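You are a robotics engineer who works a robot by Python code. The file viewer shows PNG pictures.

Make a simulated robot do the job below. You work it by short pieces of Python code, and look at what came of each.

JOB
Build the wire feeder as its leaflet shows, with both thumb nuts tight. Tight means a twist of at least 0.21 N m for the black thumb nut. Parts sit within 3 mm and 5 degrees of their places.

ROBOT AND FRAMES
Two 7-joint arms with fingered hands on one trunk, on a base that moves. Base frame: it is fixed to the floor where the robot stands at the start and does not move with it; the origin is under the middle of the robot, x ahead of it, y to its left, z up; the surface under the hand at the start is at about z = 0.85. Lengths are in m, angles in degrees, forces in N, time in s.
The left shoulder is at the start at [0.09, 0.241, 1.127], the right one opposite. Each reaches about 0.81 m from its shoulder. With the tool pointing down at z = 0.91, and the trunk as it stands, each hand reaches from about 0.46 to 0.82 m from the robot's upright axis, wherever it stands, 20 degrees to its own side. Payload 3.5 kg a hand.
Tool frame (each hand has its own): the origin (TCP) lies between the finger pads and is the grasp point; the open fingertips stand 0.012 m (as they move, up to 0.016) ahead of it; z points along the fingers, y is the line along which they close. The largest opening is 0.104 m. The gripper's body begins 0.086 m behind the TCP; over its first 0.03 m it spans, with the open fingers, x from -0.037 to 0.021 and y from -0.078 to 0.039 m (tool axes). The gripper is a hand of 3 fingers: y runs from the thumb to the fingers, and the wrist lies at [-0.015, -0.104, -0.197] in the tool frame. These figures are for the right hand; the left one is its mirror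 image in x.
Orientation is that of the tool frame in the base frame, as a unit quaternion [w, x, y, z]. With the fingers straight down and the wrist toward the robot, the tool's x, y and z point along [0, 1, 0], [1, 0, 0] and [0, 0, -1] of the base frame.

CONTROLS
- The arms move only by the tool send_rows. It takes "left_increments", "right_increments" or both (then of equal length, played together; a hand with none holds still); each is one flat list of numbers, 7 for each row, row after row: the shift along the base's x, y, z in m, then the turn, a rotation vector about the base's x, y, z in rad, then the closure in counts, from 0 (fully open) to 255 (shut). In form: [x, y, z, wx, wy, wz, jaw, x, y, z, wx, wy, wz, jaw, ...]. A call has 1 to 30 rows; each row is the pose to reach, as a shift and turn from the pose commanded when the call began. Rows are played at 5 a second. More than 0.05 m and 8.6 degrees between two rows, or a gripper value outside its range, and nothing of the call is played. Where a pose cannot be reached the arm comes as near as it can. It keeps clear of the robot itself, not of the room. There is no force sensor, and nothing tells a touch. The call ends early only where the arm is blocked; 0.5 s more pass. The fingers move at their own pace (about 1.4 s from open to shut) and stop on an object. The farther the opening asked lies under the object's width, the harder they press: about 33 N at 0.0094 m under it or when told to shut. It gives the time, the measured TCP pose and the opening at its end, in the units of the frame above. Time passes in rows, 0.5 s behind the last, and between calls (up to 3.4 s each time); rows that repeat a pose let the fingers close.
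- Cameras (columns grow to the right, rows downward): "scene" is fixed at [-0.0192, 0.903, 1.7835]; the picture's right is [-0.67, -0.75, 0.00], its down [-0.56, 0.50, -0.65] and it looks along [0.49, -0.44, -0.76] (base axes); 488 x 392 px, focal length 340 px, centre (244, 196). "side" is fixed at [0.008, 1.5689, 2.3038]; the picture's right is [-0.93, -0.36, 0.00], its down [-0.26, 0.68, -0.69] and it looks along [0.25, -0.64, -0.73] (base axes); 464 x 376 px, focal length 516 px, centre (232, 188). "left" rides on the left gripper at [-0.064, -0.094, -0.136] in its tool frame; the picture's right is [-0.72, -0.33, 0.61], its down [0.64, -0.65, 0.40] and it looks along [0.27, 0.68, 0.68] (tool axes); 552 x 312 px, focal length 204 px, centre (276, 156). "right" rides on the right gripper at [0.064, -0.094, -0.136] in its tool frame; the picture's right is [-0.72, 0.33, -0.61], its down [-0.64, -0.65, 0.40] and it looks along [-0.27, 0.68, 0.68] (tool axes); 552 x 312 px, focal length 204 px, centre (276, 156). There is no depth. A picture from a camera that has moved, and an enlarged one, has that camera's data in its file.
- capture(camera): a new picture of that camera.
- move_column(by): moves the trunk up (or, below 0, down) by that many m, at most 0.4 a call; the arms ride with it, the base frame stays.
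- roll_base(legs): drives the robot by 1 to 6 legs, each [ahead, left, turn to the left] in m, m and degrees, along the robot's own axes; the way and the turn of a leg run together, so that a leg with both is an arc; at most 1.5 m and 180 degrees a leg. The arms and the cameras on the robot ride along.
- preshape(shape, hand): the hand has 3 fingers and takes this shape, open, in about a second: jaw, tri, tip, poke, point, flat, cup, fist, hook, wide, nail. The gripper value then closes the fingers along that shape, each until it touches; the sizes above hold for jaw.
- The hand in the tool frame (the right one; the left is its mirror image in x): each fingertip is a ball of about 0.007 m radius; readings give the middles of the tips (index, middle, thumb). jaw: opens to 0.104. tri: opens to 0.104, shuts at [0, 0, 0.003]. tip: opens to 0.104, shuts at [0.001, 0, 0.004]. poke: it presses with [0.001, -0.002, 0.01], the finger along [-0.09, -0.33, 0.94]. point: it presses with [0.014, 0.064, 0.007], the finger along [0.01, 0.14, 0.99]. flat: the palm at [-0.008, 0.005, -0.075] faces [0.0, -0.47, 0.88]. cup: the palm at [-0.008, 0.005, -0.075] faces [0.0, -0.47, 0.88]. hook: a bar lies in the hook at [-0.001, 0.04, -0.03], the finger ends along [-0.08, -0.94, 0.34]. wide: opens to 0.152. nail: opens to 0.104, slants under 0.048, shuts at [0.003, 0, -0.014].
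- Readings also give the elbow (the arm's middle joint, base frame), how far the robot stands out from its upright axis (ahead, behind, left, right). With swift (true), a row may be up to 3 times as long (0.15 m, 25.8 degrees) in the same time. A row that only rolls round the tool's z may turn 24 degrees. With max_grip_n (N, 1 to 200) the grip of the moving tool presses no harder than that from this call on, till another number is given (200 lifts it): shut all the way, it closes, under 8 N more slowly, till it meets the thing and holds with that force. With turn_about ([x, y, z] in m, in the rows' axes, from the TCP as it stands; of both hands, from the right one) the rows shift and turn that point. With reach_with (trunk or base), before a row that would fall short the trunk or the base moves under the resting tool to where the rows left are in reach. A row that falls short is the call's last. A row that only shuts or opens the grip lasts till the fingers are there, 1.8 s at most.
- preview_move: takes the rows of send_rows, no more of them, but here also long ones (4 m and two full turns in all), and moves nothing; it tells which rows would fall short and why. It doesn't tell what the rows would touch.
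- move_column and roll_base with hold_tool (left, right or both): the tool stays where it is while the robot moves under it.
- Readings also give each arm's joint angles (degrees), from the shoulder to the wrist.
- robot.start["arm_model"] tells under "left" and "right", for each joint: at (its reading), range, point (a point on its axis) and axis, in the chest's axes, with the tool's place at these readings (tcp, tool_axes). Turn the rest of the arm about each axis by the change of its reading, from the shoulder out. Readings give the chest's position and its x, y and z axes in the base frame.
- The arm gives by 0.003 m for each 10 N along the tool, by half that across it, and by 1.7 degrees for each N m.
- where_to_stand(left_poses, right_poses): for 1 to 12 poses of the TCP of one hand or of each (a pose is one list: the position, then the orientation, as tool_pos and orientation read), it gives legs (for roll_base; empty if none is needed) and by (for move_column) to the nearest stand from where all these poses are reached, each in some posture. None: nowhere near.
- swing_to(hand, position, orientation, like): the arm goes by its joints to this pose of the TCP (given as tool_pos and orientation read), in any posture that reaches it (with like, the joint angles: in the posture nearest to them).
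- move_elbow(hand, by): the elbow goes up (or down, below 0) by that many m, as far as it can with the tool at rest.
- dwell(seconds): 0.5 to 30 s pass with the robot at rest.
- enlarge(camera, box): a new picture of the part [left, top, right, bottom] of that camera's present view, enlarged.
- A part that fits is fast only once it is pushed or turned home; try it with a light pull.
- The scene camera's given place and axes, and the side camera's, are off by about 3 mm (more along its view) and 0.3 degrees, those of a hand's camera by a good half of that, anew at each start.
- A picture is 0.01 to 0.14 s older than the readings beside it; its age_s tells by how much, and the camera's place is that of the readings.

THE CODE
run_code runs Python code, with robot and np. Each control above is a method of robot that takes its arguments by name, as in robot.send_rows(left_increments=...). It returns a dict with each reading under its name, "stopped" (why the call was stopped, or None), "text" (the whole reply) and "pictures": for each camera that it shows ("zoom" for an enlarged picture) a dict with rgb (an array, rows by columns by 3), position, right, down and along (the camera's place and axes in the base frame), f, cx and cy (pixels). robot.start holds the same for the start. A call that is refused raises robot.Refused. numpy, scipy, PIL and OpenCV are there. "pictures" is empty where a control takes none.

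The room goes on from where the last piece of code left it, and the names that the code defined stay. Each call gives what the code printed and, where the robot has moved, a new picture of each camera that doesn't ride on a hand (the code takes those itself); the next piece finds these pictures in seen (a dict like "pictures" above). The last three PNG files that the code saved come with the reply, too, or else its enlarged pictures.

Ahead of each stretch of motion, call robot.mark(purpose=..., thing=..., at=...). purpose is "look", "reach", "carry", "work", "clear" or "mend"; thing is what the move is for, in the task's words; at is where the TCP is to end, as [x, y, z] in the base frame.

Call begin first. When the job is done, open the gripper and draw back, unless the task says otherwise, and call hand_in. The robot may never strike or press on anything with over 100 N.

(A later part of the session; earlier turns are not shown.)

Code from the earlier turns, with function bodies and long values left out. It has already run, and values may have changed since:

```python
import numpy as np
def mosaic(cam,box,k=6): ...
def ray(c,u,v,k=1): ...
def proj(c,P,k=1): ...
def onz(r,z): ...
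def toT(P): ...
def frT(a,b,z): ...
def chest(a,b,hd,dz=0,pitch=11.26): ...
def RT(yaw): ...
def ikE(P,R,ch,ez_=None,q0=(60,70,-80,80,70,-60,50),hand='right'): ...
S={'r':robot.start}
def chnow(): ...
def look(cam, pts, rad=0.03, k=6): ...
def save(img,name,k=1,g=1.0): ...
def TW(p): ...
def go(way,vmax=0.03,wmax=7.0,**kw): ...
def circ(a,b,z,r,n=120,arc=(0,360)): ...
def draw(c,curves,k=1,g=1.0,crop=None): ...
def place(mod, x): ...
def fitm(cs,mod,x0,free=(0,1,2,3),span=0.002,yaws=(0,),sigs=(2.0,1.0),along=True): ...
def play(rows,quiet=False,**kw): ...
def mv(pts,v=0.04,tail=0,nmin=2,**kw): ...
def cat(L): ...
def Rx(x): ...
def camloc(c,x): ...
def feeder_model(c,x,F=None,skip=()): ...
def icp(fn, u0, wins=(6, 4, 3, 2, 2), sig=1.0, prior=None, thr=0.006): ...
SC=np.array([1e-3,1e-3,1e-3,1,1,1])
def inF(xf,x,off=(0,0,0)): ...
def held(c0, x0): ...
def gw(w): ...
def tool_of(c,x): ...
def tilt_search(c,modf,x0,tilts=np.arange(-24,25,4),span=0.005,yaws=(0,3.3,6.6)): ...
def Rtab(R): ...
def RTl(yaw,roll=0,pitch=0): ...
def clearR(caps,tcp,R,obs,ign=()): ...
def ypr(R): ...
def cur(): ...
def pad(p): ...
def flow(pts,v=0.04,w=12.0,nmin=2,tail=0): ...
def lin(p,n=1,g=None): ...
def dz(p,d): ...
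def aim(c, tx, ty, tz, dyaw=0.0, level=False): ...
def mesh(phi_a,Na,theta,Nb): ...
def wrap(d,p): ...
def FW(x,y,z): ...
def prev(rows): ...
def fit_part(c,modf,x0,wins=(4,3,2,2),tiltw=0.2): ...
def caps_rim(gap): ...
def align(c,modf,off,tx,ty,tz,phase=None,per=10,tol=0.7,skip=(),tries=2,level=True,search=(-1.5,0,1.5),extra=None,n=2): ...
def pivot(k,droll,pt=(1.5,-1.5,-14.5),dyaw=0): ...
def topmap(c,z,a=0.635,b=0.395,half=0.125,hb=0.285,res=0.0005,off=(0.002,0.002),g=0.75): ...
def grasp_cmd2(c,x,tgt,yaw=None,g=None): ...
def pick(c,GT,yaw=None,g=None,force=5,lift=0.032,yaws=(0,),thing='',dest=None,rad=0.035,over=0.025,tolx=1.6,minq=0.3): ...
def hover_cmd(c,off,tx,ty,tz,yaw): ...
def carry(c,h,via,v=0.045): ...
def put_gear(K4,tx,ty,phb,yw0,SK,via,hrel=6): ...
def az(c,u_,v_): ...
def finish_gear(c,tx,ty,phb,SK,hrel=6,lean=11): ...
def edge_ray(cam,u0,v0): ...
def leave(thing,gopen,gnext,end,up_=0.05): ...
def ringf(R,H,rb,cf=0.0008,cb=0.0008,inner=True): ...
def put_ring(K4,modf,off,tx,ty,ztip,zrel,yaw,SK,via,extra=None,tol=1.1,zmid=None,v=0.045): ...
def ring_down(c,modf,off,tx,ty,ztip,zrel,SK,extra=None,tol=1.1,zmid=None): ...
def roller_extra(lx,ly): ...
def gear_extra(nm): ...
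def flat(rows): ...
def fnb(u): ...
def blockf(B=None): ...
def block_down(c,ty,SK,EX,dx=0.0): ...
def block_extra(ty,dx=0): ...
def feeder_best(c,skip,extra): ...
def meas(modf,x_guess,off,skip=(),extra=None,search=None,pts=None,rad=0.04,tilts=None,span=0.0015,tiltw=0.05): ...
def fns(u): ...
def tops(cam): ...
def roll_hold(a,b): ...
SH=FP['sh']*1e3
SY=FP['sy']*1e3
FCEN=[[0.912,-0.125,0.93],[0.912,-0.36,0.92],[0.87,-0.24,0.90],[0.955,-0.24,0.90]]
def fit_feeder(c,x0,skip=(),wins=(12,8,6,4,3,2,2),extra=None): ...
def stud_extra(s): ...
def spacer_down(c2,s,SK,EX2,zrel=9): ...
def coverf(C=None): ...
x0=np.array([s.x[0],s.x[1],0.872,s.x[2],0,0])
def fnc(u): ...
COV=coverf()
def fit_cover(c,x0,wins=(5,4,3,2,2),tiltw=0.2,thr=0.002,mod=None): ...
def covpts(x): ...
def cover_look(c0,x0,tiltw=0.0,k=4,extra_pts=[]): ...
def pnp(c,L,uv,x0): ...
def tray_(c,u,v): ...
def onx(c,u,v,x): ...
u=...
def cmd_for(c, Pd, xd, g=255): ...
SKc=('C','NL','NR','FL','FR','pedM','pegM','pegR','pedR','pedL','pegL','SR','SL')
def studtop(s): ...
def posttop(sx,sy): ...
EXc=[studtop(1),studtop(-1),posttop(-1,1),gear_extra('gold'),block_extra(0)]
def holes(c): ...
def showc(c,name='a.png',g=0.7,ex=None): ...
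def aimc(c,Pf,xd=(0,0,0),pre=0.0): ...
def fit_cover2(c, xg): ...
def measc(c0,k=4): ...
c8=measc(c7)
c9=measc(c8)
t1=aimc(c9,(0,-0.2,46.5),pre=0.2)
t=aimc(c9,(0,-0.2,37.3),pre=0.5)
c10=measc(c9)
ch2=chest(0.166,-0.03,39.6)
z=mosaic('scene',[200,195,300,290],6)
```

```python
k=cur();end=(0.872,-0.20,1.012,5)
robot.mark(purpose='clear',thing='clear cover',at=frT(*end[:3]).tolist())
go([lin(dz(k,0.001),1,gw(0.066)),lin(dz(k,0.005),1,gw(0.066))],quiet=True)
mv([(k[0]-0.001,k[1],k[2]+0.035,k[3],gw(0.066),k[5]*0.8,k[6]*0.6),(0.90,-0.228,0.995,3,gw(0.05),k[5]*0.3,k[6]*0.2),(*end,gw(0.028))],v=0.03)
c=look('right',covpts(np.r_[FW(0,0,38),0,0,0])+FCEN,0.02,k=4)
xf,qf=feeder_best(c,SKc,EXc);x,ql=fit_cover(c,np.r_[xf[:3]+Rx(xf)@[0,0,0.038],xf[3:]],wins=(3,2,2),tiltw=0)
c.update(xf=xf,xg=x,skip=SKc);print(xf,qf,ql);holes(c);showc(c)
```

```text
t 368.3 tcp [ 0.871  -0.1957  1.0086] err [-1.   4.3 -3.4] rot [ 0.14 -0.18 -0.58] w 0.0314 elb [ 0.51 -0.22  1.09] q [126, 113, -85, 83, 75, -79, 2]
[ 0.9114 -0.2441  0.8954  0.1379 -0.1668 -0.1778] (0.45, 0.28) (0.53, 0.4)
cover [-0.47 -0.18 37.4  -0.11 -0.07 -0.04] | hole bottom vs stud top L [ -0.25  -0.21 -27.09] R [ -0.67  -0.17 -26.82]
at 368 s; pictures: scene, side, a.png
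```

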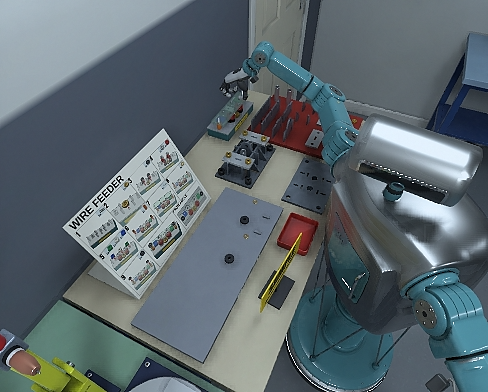

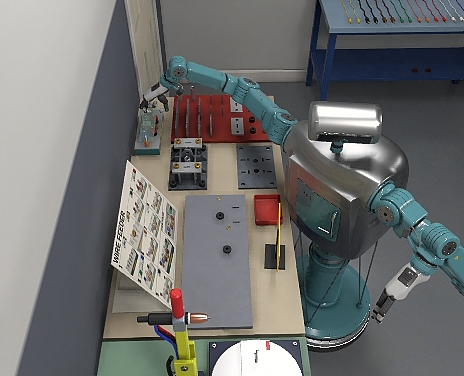

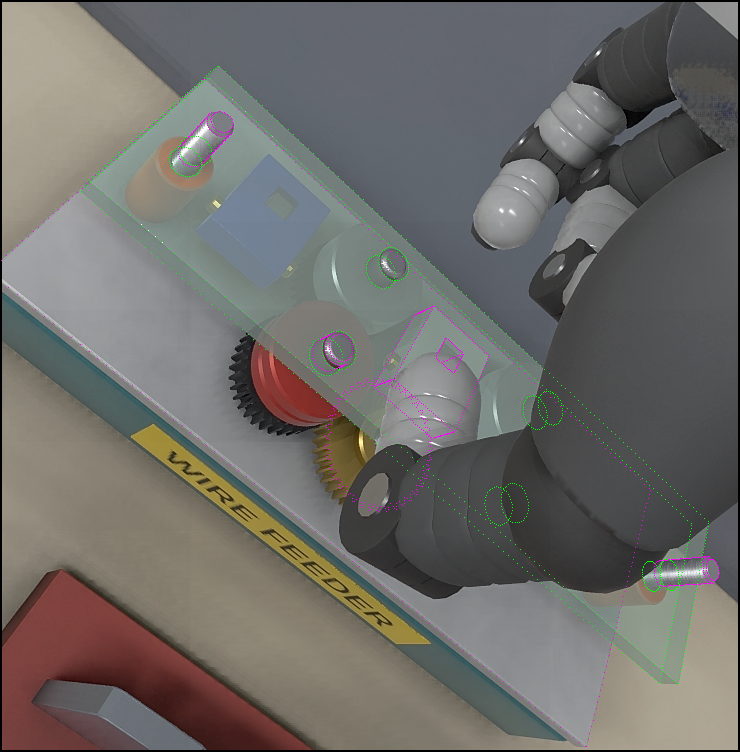

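```python
robot.mark(purpose='reach',thing='brass washer',at=frT(0.620,0.140,0.86).tolist())
roll_hold(0.166,-0.025)
via=[(0.78,-0.02,1.015,12,gw(0.026)),(0.66,0.125,0.985,18,gw(0.026)),(0.622,0.14,0.925,20,gw(0.026)),(0.620,0.14,0.89,20,gw(0.026))]
rows=flow(via,v=0.045);print(len(rows))
print(robot.preview_move(right_increments=flat(rows))['text'])
save(z['rgb'][::6,::6],'b.png')
```

```text
base [ 0.171 -0.023 39.9  ] tool moved [2.9 1.1 0.1] {}
t 373.0 tcp [ 0.874  -0.1946  1.0087] err [ 2.   5.4 -3.3] rot [ 0.23 -0.12 -0.33] w 0.0288 elb [ 0.57 -0.39  1.12] q [119, 100, -89, 107, 68, -80, 42]
14
every row is in reach
right fingertips at the last pose, as now bent (base frame): [[0.533, 0.387, 0.902], [0.522, 0.362, 0.935], [0.501, 0.358, 0.903]]
at 373 s; pictures: scene, side, b.png
```

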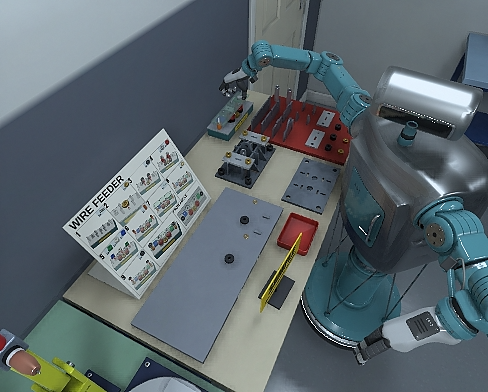

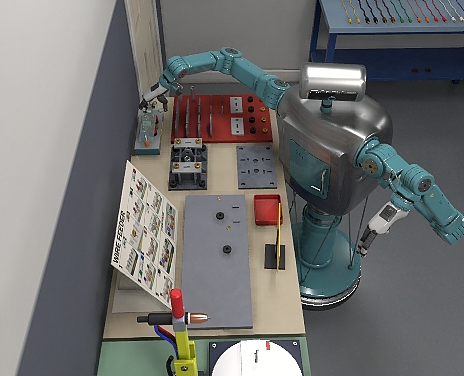

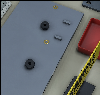

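```python
play(rows)
cw=look('right',[[0.620,0.140,0.868]],0.03,k=8)
save(cw['rgb'],'a.png',2,0.7);print(S['r']['right_fingertips'])
print(proj(cw,frT(0.620,0.140,0.868)))
```

```text
t 376.3 tcp [0.621  0.1441 0.8876] err [ 1.   4.1 -2.4] rot [ 0.24 -0.09 -0.3 ] w 0.0253 elb [ 0.7  -0.13  1.12] q [102, 40, -101, 134, 50, -98, 114]
[[0.0029, 0.0209, -0.0128], [-0.009, -0.0038, -0.0466], [0.0017, -0.0211, -0.0152]]
[246.5526 249.5559]
at 376 s; pictures: scene, side, a.png
```

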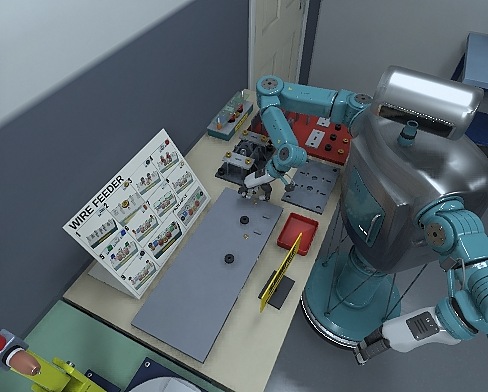

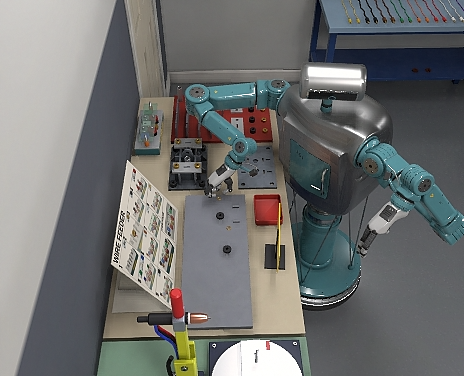

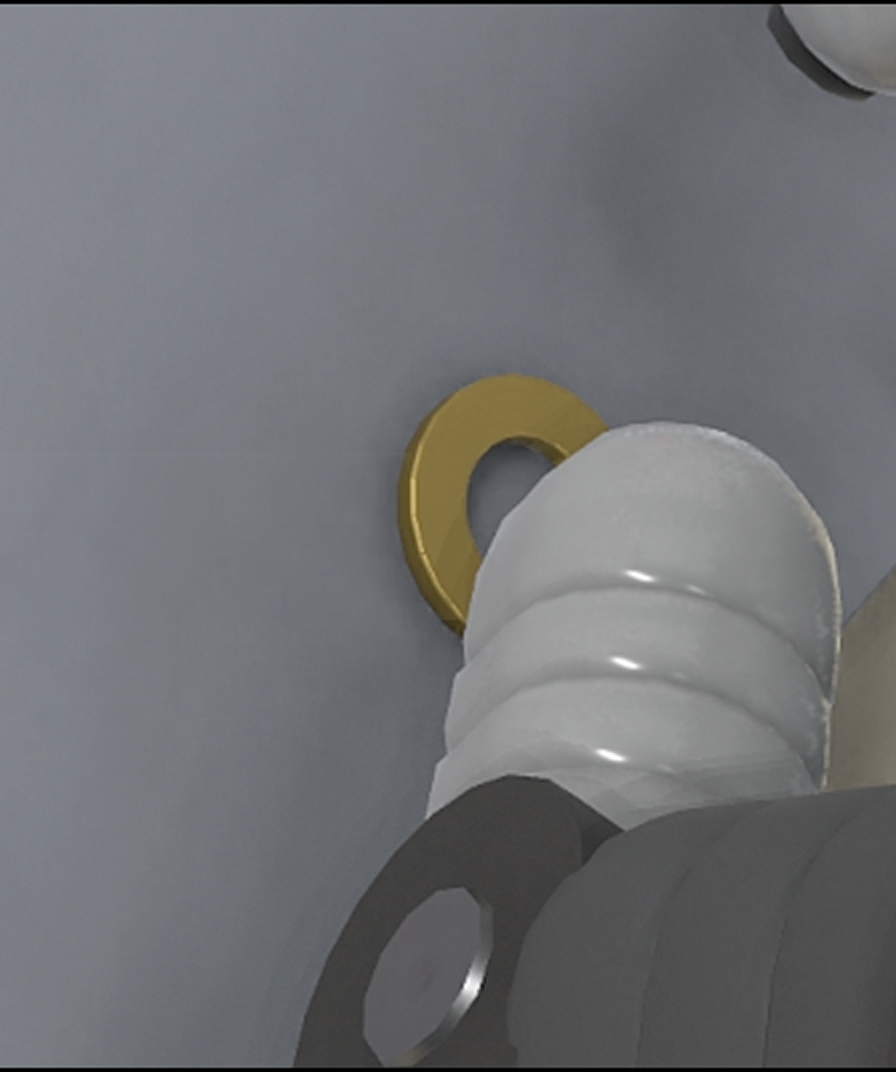

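```python
WP=dict(R=0.009,r=0.0045,t=0.002)
def washf(W=None):
    def f(cam):
        P=W or WP;R,r,t=P['R'],P['r'],P['t']
        a0=np.degrees(np.arctan2(cam[1],cam[0]));h=np.degrees(np.arccos(min(1,R/np.hypot(cam[0],cam[1]))))
        return cat([circ(0,0,-0.0002,R,120),circ(0,0,-0.0001,r,70),circ(0,0,-t+0.0002,R,50,(a0-h+15,a0+h-15)),circ(0,0,-t+0.0002,r,30,(a0+115,a0+245))])
    return f
x0=np.r_[toT(onz(cw,262,247,0.8686)),0,0,0];print(x0)
cam=camloc(cw,x0)
def fn(u):
    W=dict(R=0.009+u[2]/1e3,r=0.0045+u[3]/1e3,t=0.002+u[4]/1e3)
    return [(cw,*place(washf(W)(cam),x0+np.r_[u[0]/1e3,u[1]/1e3,u[4]/1e3,0,0,0]))]
u,ql=icp(fn,np.zeros(5),wins=(14,10,6,4,3,2),prior=lambda v:v*0.02);print(u,ql)
save(draw(cw,[fn(u)[0][1]],2,0.7),'a.png')
```

```text
Traceback (most recent call last):
  File "code138", line 8, in <module>
    x0=np.r_[toT(onz(cw,262,247,0.8686)),0,0,0];print(x0)
                 ~~~^^^^^^^^^^^^^^^^^^^
TypeError: onz() takes 2 positional arguments but 4 were given
at 376 s; pictures: none, as the robot has not moved
```

```python
x0=np.r_[toT(onz(ray(cw,262,247),0.8686)),0,0,0];print(x0)
cam=camloc(cw,x0)
def fn(u):
    W=dict(R=0.009+u[2]/1e3,r=0.0045+u[3]/1e3,t=0.002+u[4]/1e3)
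    return [(cw,*place(washf(W)(cam),x0+np.r_[u[0]/1e3,u[1]/1e3,u[4]/1e3,0,0,0]))]
u,ql=icp(fn,np.zeros(5),wins=(14,10,6,4,3,2),prior=lambda v:v*0.02);print(u,ql)
save(draw(cw,[fn(u)[0][1]],2,0.7),'a.png')
```

```text
[0.6215 0.1391 0.8686 0.     0.     0.    ]
[ 0.8937 -1.3366  0.0498 -0.1317 -1.6574] (0.33, 0.28)
at 376 s; pictures: a.png
```

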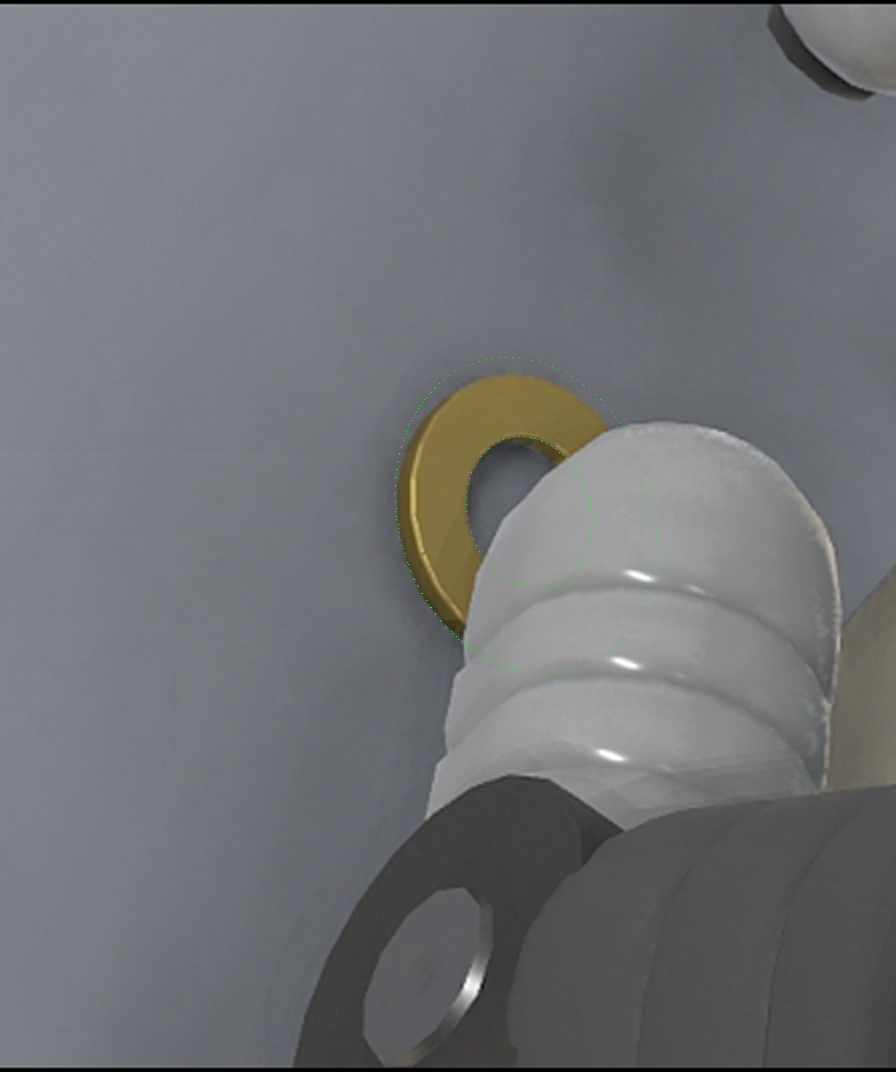

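```python
WP=dict(R=0.008,r=0.0043,t=0.0016)
def fitw(c,x0,wins=(6,4,3,2,2),free=True):
    cam=camloc(c,x0)
    def fn(u):
        W=dict(R=WP['R']+u[2]/1e3,r=WP['r']+u[3]/1e3,t=WP['t']+u[4]/1e3)
        return [(c,*place(washf(W)(cam),x0+np.r_[u[0]/1e3,u[1]/1e3,0,0,0,0]))]
    u,ql=icp(fn,np.zeros(5),wins=wins,prior=lambda v:v*np.array([0.02,0.02,0.3,0.3,0.5]));print(u,ql)
    return x0+np.r_[u[0]/1e3,u[1]/1e3,0,0,0,0],draw(c,[fn(u)[0][1]],2,0.7)
x0=np.r_[toT(onz(ray(cw,264,250),0.8684)),0,0,0]
xw,im=fitw(cw,x0);print(xw,tool_of(cw,xw));save(im,'a.png')
cw2=look('right',[[0.586,0.284,0.868],[0.617,0.229,0.875]],0.03,k=8)
x0=np.array([0.586,0.284,0.8684,0,0,0]);x0,s=fitm(cw2,washf()(camloc(cw2,x0)),x0,span=0.006,free=(0,1));xw2,im=fitw(cw2,x0);print(xw2);save(im,'b.png')
```

```text
[-0.286  -0.6492  0.0242  0.1112  0.217 ] (0.52, 0.24)
[0.6213 0.138  0.8684 0.     0.     0.    ] [-6.3788 -1.74   17.8174]
[ 0.0362  0.0542 -0.0263  0.0865  0.2996] (0.99, 0.26)
[0.5867 0.283  0.8684 0.     0.     0.    ]
at 376 s; pictures: a.png
```

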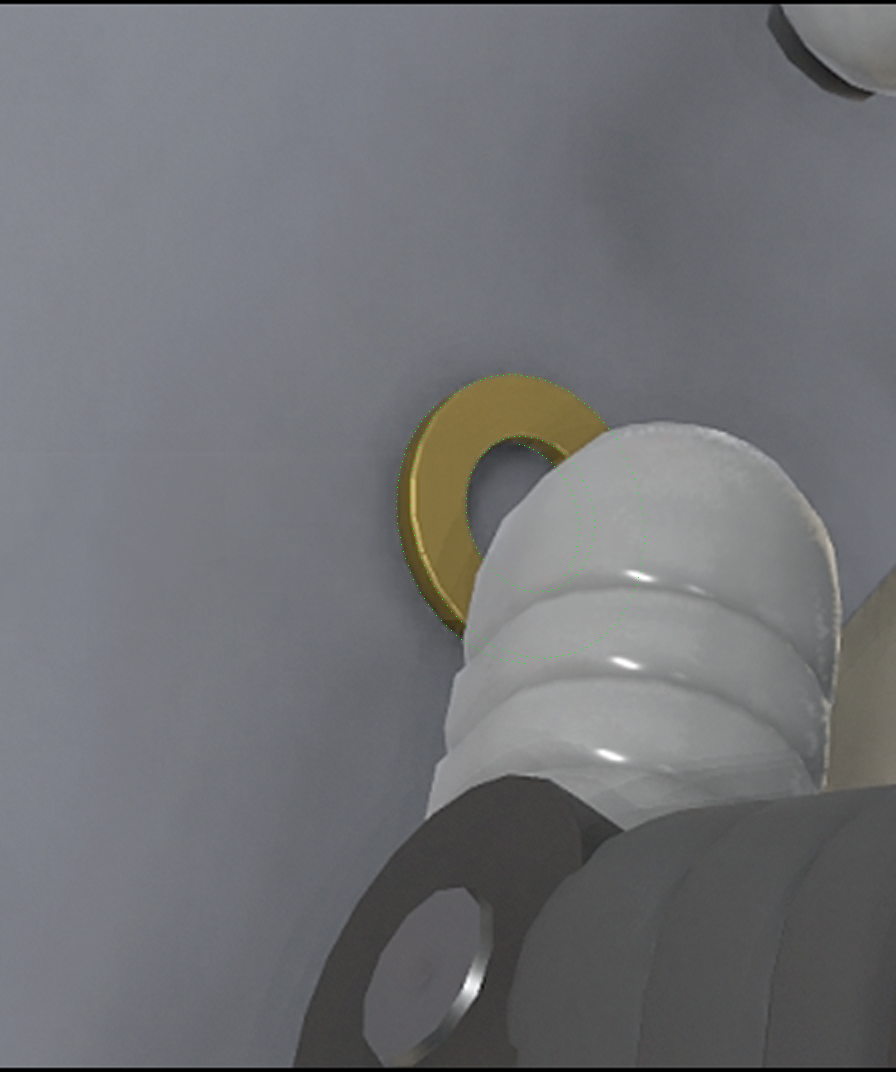

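```python
WP=dict(R=0.008,r=0.0044,t=0.0019);WSH=washf()
GW=np.array([2.2,-1.7,-9.3])
t=grasp_cmd2(cw,xw,GW+[0,0,4]);print(t)
mv([dz(t,0.008),t],v=0.012)
cw3=look('right',[xw[:3]],0.03,k=8)
x0,s=fitm(cw3,WSH(camloc(cw3,xw)),xw,span=0.003,free=(0,1));x,ql=fit_part(cw3,WSH,x0,tiltw=3);print(x0,x,ql,tool_of(cw3,x0),tool_of(cw3,x),S['r']['right_fingertips'])
cw3.update(xg=x,modf=WSH);save(draw(cw3,[place(WSH(camloc(cw3,x)),x)[0]],2,0.7),'a.png')
```

```text
[  0.6229   0.1319   0.8669  20.     191.25     0.       0.    ]
t 377.5 tcp [0.624  0.1388 0.8658] err [ 1.1  6.9 -1.1] rot [ 0.32 -0.17 -0.3 ] w 0.0253 elb [ 0.7  -0.13  1.11] q [99, 42, -103, 134, 45, -96, 114]
[0.6216 0.1382 0.8684 0.     0.     0.    ] [ 0.621   0.1383  0.8692 -0.0182 -0.1464 -0.1237] (0.72, 0.25) [ 0.9891 -2.3381 -3.228 ] [ 1.2857 -2.8823 -3.9968] [[0.0029, 0.0209, -0.0128], [-0.009, -0.0038, -0.0466], [0.0017, -0.0211, -0.0152]]
at 378 s; pictures: scene, side, a.png
```

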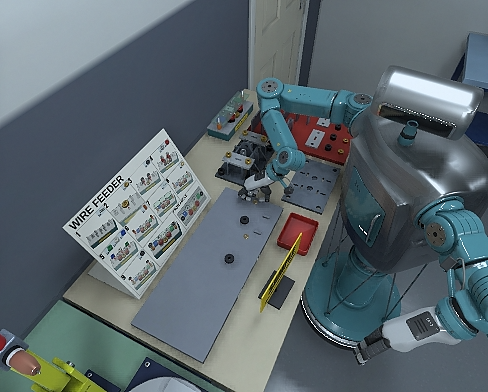

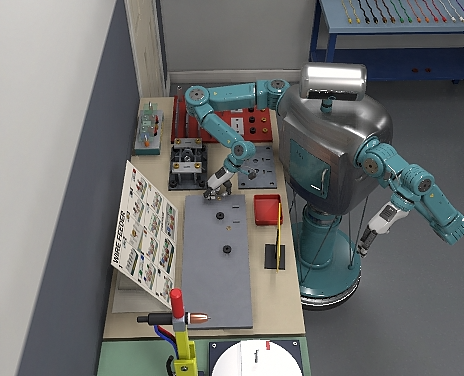

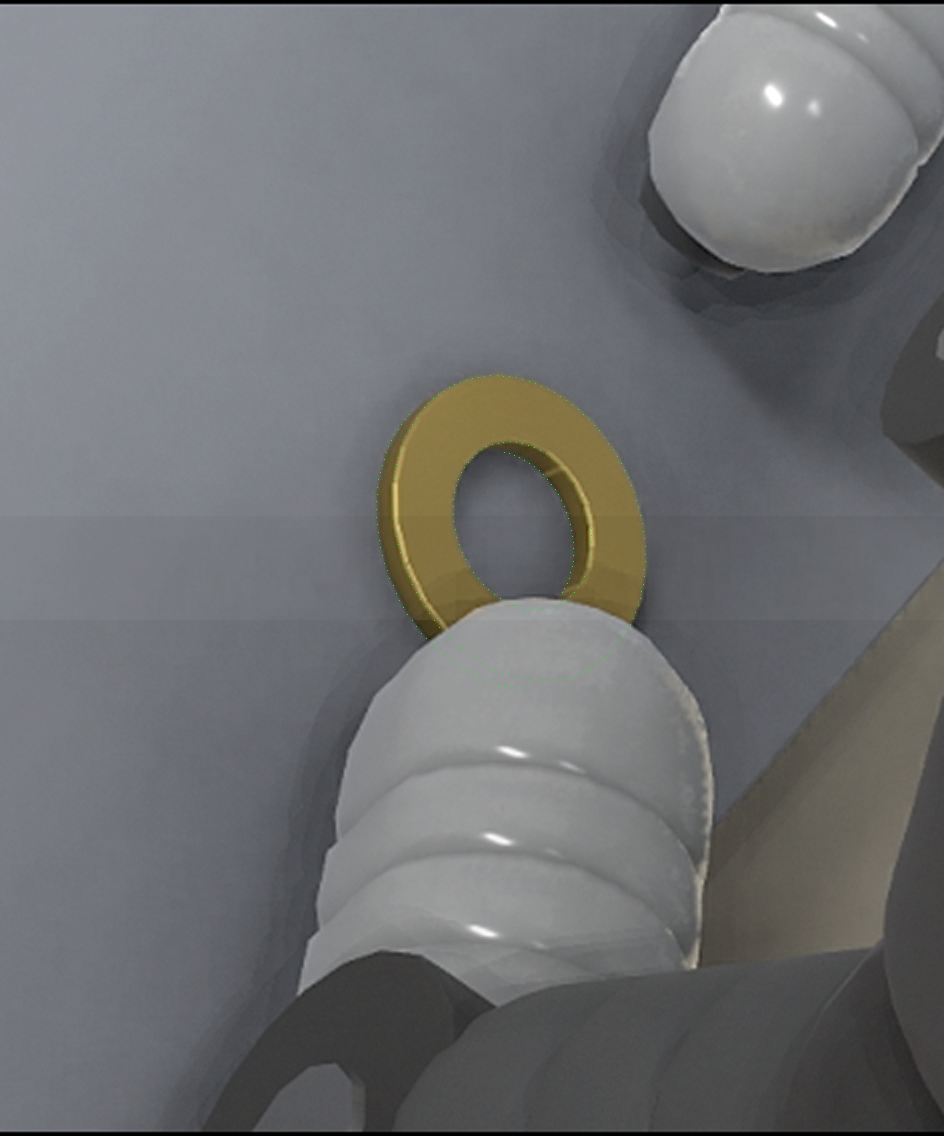

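```python
xm=(x0+x)/2
t=grasp_cmd2(cw3,xm,GW+[0,0,-1.2]);print(t,cur())
r=go([lin(t,2)])
cw4=look('right',[xw[:3]],0.03,k=8)
x0,s=fitm(cw4,WSH(camloc(cw4,xw)),xw,span=0.003,free=(0,1));x,ql=fit_part(cw4,WSH,x0,tiltw=3);print(x0,x,ql,tool_of(cw4,x0),tool_of(cw4,x),S['r']['right_fingertips'])
cw4.update(xg=x,modf=WSH);save(draw(cw4,[place(WSH(camloc(cw4,x)),x)[0]],2,0.7),'a.png')
```

```text
[  0.6224   0.1306   0.86    20.     191.25     0.       0.    ] [  0.6229   0.1319   0.8669  20.     191.25     0.       0.    ]
t 378.6 tcp [0.6238 0.1356 0.8597] err [ 1.3  5.  -0.3] rot [ 0.32 -0.17 -0.3 ] w 0.0258 elb [ 0.7  -0.13  1.11] q [100, 42, -104, 134, 45, -96, 115]
[0.6207 0.1387 0.8684 0.     0.     0.    ] [ 0.6205  0.1387  0.8686  0.1786 -0.467  -0.0396] (0.86, 0.25) [  2.6503  -0.6404 -10.1688] [  2.7278  -0.7789 -10.3892] [[0.0018, 0.0196, -0.0137], [-0.009, -0.0038, -0.0466], [0.0016, -0.02, -0.0151]]
at 379 s; pictures: scene, side, a.png
```

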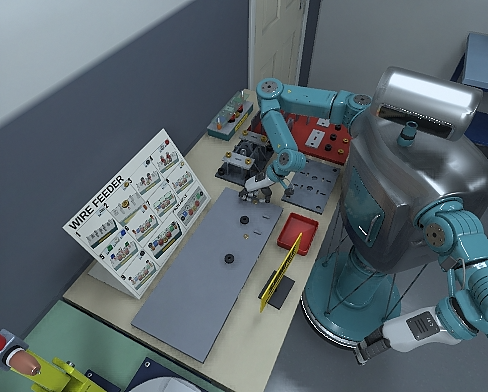

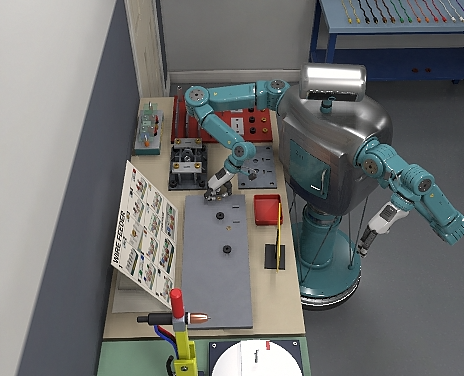

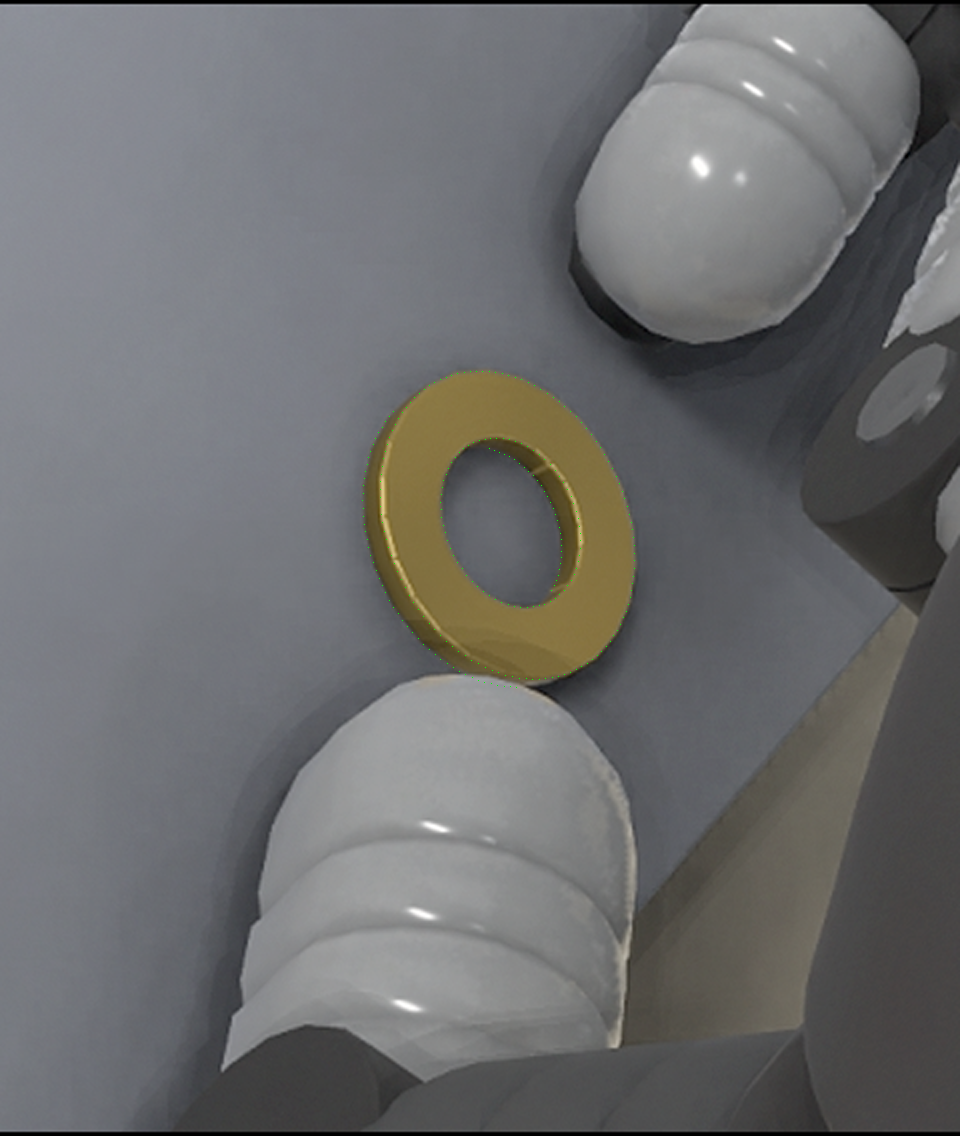

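```python
r=go([lin(cur(),1,255)],max_grip_n=5);print(r['right_fingertips'])
def wlook(c0,x0,tiltw=0.02,span=0.003,rad=0.025,tilts=None):
    g=held(c0,x0);b=robot.capture(camera='right')['pictures']['right']
    c=look('right',[g(b)[:3]],rad,k=8);xg=g(c)
    xg,s=fitm(c,WSH(camloc(c,xg)),xg,span=span,free=(0,1,2))
    x,ql=fit_part(c,WSH,xg,wins=(8,6,4,3,2,2),tiltw=tiltw);print('washer',np.round(x,4),ql,'tool',np.round(tool_of(c,x),1))
    c.update(xg=x,modf=WSH,qg=ql);save(draw(c,[place(WSH(camloc(c,x)),x)[0]],2,0.7),'a.png');return c
cw5=wlook(cw4,cw4['xg'])
```

```text
t 379.3 tcp [0.6241 0.1357 0.8598] err [ 1.7  5.1 -0.2] rot [ 0.24 -0.09 -0.3 ] w 0.0136 elb [ 0.7  -0.13  1.11] q [100, 42, -104, 134, 45, -96, 115]
[[0.0024, 0.0123, -0.0143], [-0.009, -0.0038, -0.0466], [0.0026, -0.0151, -0.0149]]
washer [ 0.6203  0.1386  0.8684  0.2169 -0.4741 -0.356 ] (0.61, 0.28) tool [  2.6  -1.3 -10. ]
at 379 s; pictures: scene, side, a.png
```

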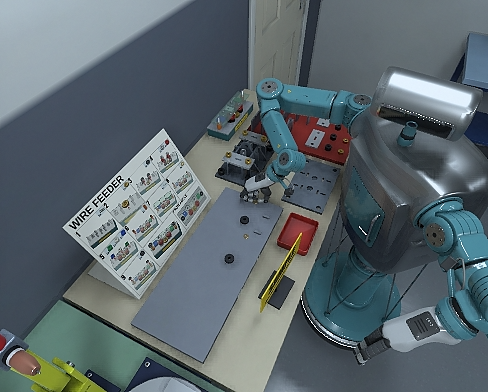

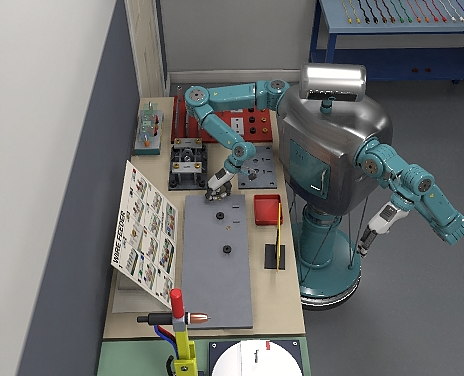

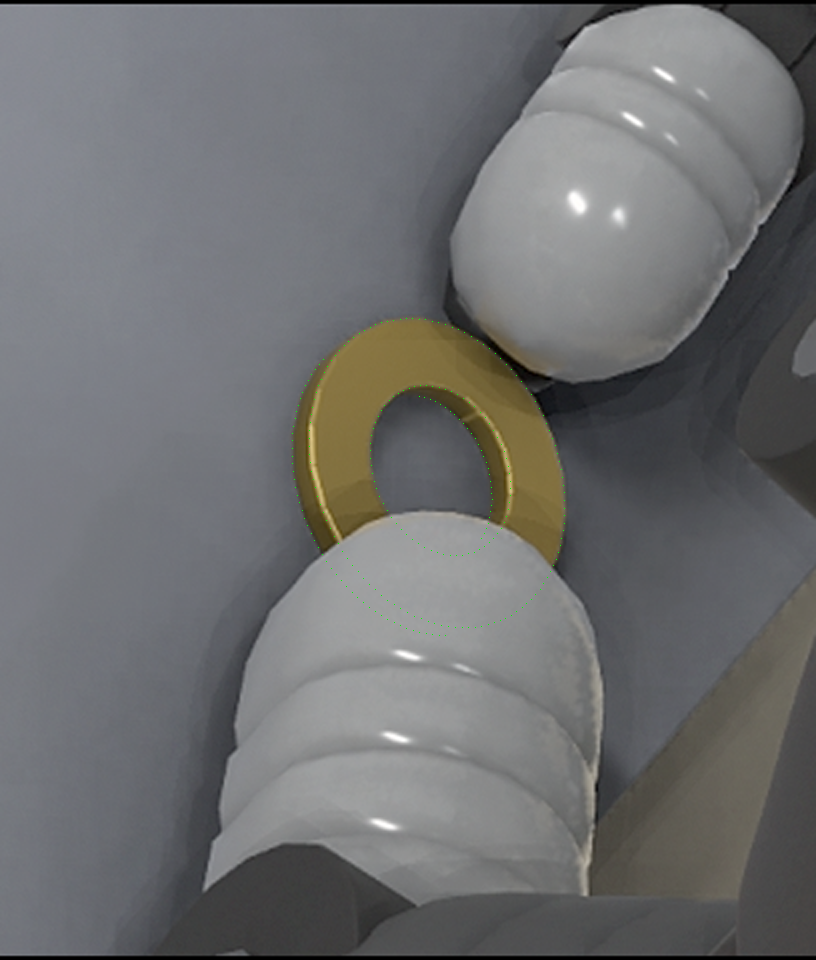

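```python
robot.mark(purpose='carry',thing='brass washer',at=[float(v) for v in TW(FW(0,-SY,40))])
r=go([lin(dz(cur(),0.032),4)]);print(r['right_fingertips'])
cw6=wlook(cw5,cw5['xg'])
```

```text
t 380.7 tcp [0.6226 0.1349 0.891 ] err [ 0.2  4.3 -1. ] rot [ 0.24 -0.09 -0.3 ] w 0.0087 elb [ 0.7  -0.13  1.13] q [103, 42, -100, 136, 50, -98, 114]
[[0.0031, 0.0115, -0.0125], [-0.0089, -0.0034, -0.0527], [0.0029, -0.0144, -0.0152]]
washer [ 0.6173  0.1378  0.8987  0.769  -2.2147  1.9433] (0.53, 0.48) tool [ 4.1 -2.  -9.4]
at 381 s; pictures: scene, side, a.png
```

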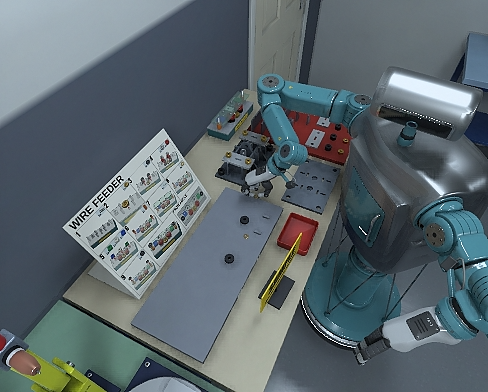

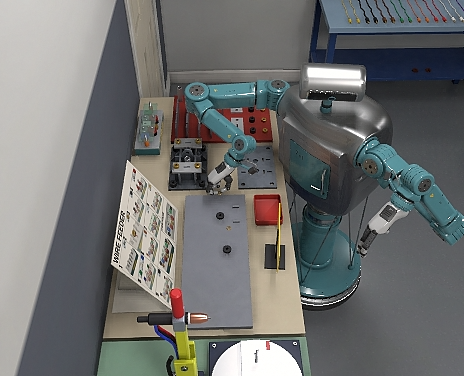

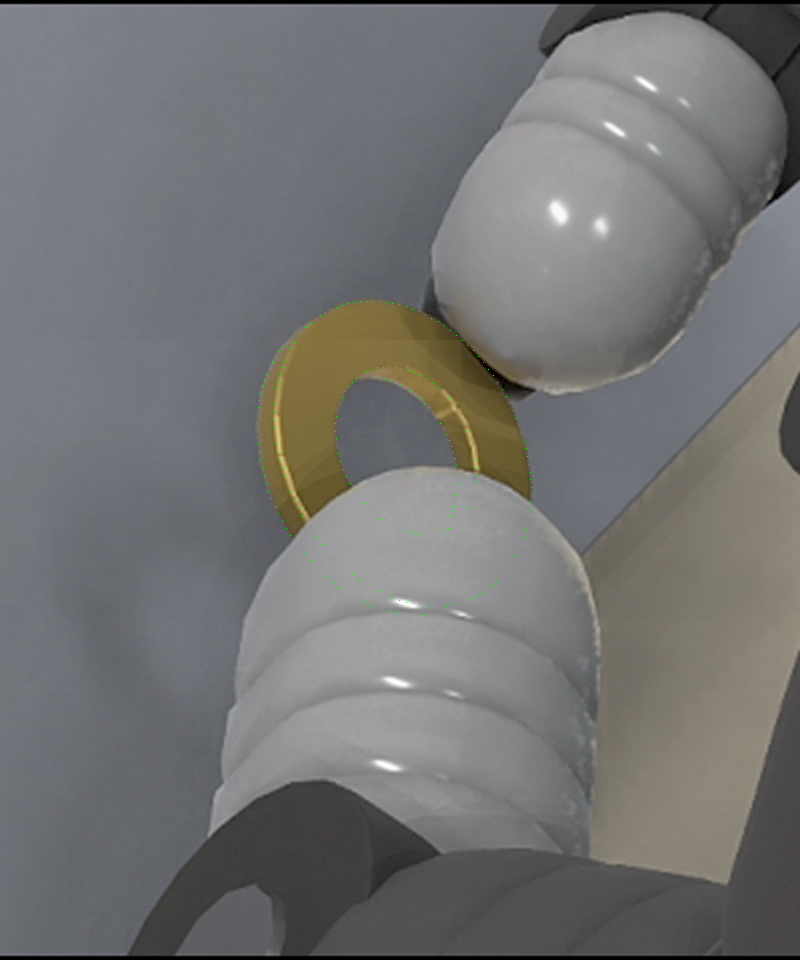

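```python
WOFF=(0,0,-0.0019)
h=cmd_for(cw6,FW(0,-SY,SH+14),(cw6['xg'][3]-25,0,0));print(h)
via=[(0.63,0.13,0.975,18,255),(0.74,0.03,1.015,12,255),(0.86,-0.25,1.005,0,255,h[5]*0.6,h[6]*0.6),dz(h,0.02),h]
rows=flow(via,v=0.04,tail=1);print(len(rows));r=play(prev(rows));print(r['right_fingertips'])
covx=lambda cam: place((COV[0][::2],COV[1][::2]),[-0.0005,-0.0002,0.0377,-0.1,0,0])
EXw=[studtop(1),studtop(-1),tops,gear_extra('gold'),block_extra(0),block_extra(-77.5),covx]
def measw(c0,ty,modf=None,off=None,span=0.0015,tiltw=0.02,k=6,ex=None):
    modf=modf or WSH;off=WOFF if off is None else off;ex=ex or EXw
    t=toT(np.array(S['r']['right_tool_pos']));c=look('right',FCEN+[t],0.04,k=k)
    xf,qf=feeder_best(c,SKc,ex);xg=held(c0,c0['xg'])(c)
    x,s=fitm(c,modf(camloc(c,xg)),xg,span=span,free=(0,1,2))
    x,qg=fit_part(c,modf,x,wins=(6,4,3,2,2),tiltw=tiltw);rel=inF(xf,x,off)
    c.update(xf=xf,xg=x,rel=rel,skip=SKc,modf=modf,qg=qg,qf=qf,ex=ex)
    print('feeder',np.round(xf,4),qf,'| part vs stud top',np.round(rel-[0,ty,SH,0,0,0],2),qg,'tool',np.round(tool_of(c,x),1),'moved in hand',np.round((x-xg)/SC,1));return c
def showw(c,name='a.png',crop=260,k=2,g=0.7):
    cam=camloc(c,c['xf']);m=cat([feeder_model(c,c['xf'],skip=c['skip'])]+[e(cam) for e in c['ex']])
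    im=draw(c,[place(c['modf'](camloc(c,c['xg'])),c['xg'])[0],place(m,c['xf'])[0]],k,g)
    if crop:
        u_,v_=proj(c,TW(c['xg'][:3]),k).astype(int);q_=crop*k;im=im[max(0,v_-q_):v_+q_,max(0,u_-q_):u_+q_]
    save(im,name)
cw7=measw(cw6,-SY);showw(cw7);showw(cw7,'b.png',None,1)
```

```text
[  0.9134  -0.3555   0.957   -5.2706 255.       1.6587  -2.8215]
21
t 385.2 tcp [ 0.9158 -0.349   0.9526] err [ 2.4  6.5 -4.4] rot [ 0.35 -0.13 -0.24] w 0.0074 elb [ 0.53 -0.42  1.1 ] q [116, 109, -94, 88, 69, -62, 27]
[[0.0029, 0.0107, -0.0136], [-0.0094, -0.0046, -0.0543], [0.0033, -0.0142, -0.0135]]
feeder [ 0.9112 -0.243   0.896   0.0394 -0.2614 -0.2916] (0.3, 0.74) | part vs stud top [ -0.44   7.2   10.79 -23.98   0.1   -1.75] (0.5, 0.4) tool [  5.2  -3.7 -10.6] moved in hand [-1.7  1.2  1.2  0.6 -0.4 -1.8]
at 385 s; pictures: scene, side, a.png, b.png
```

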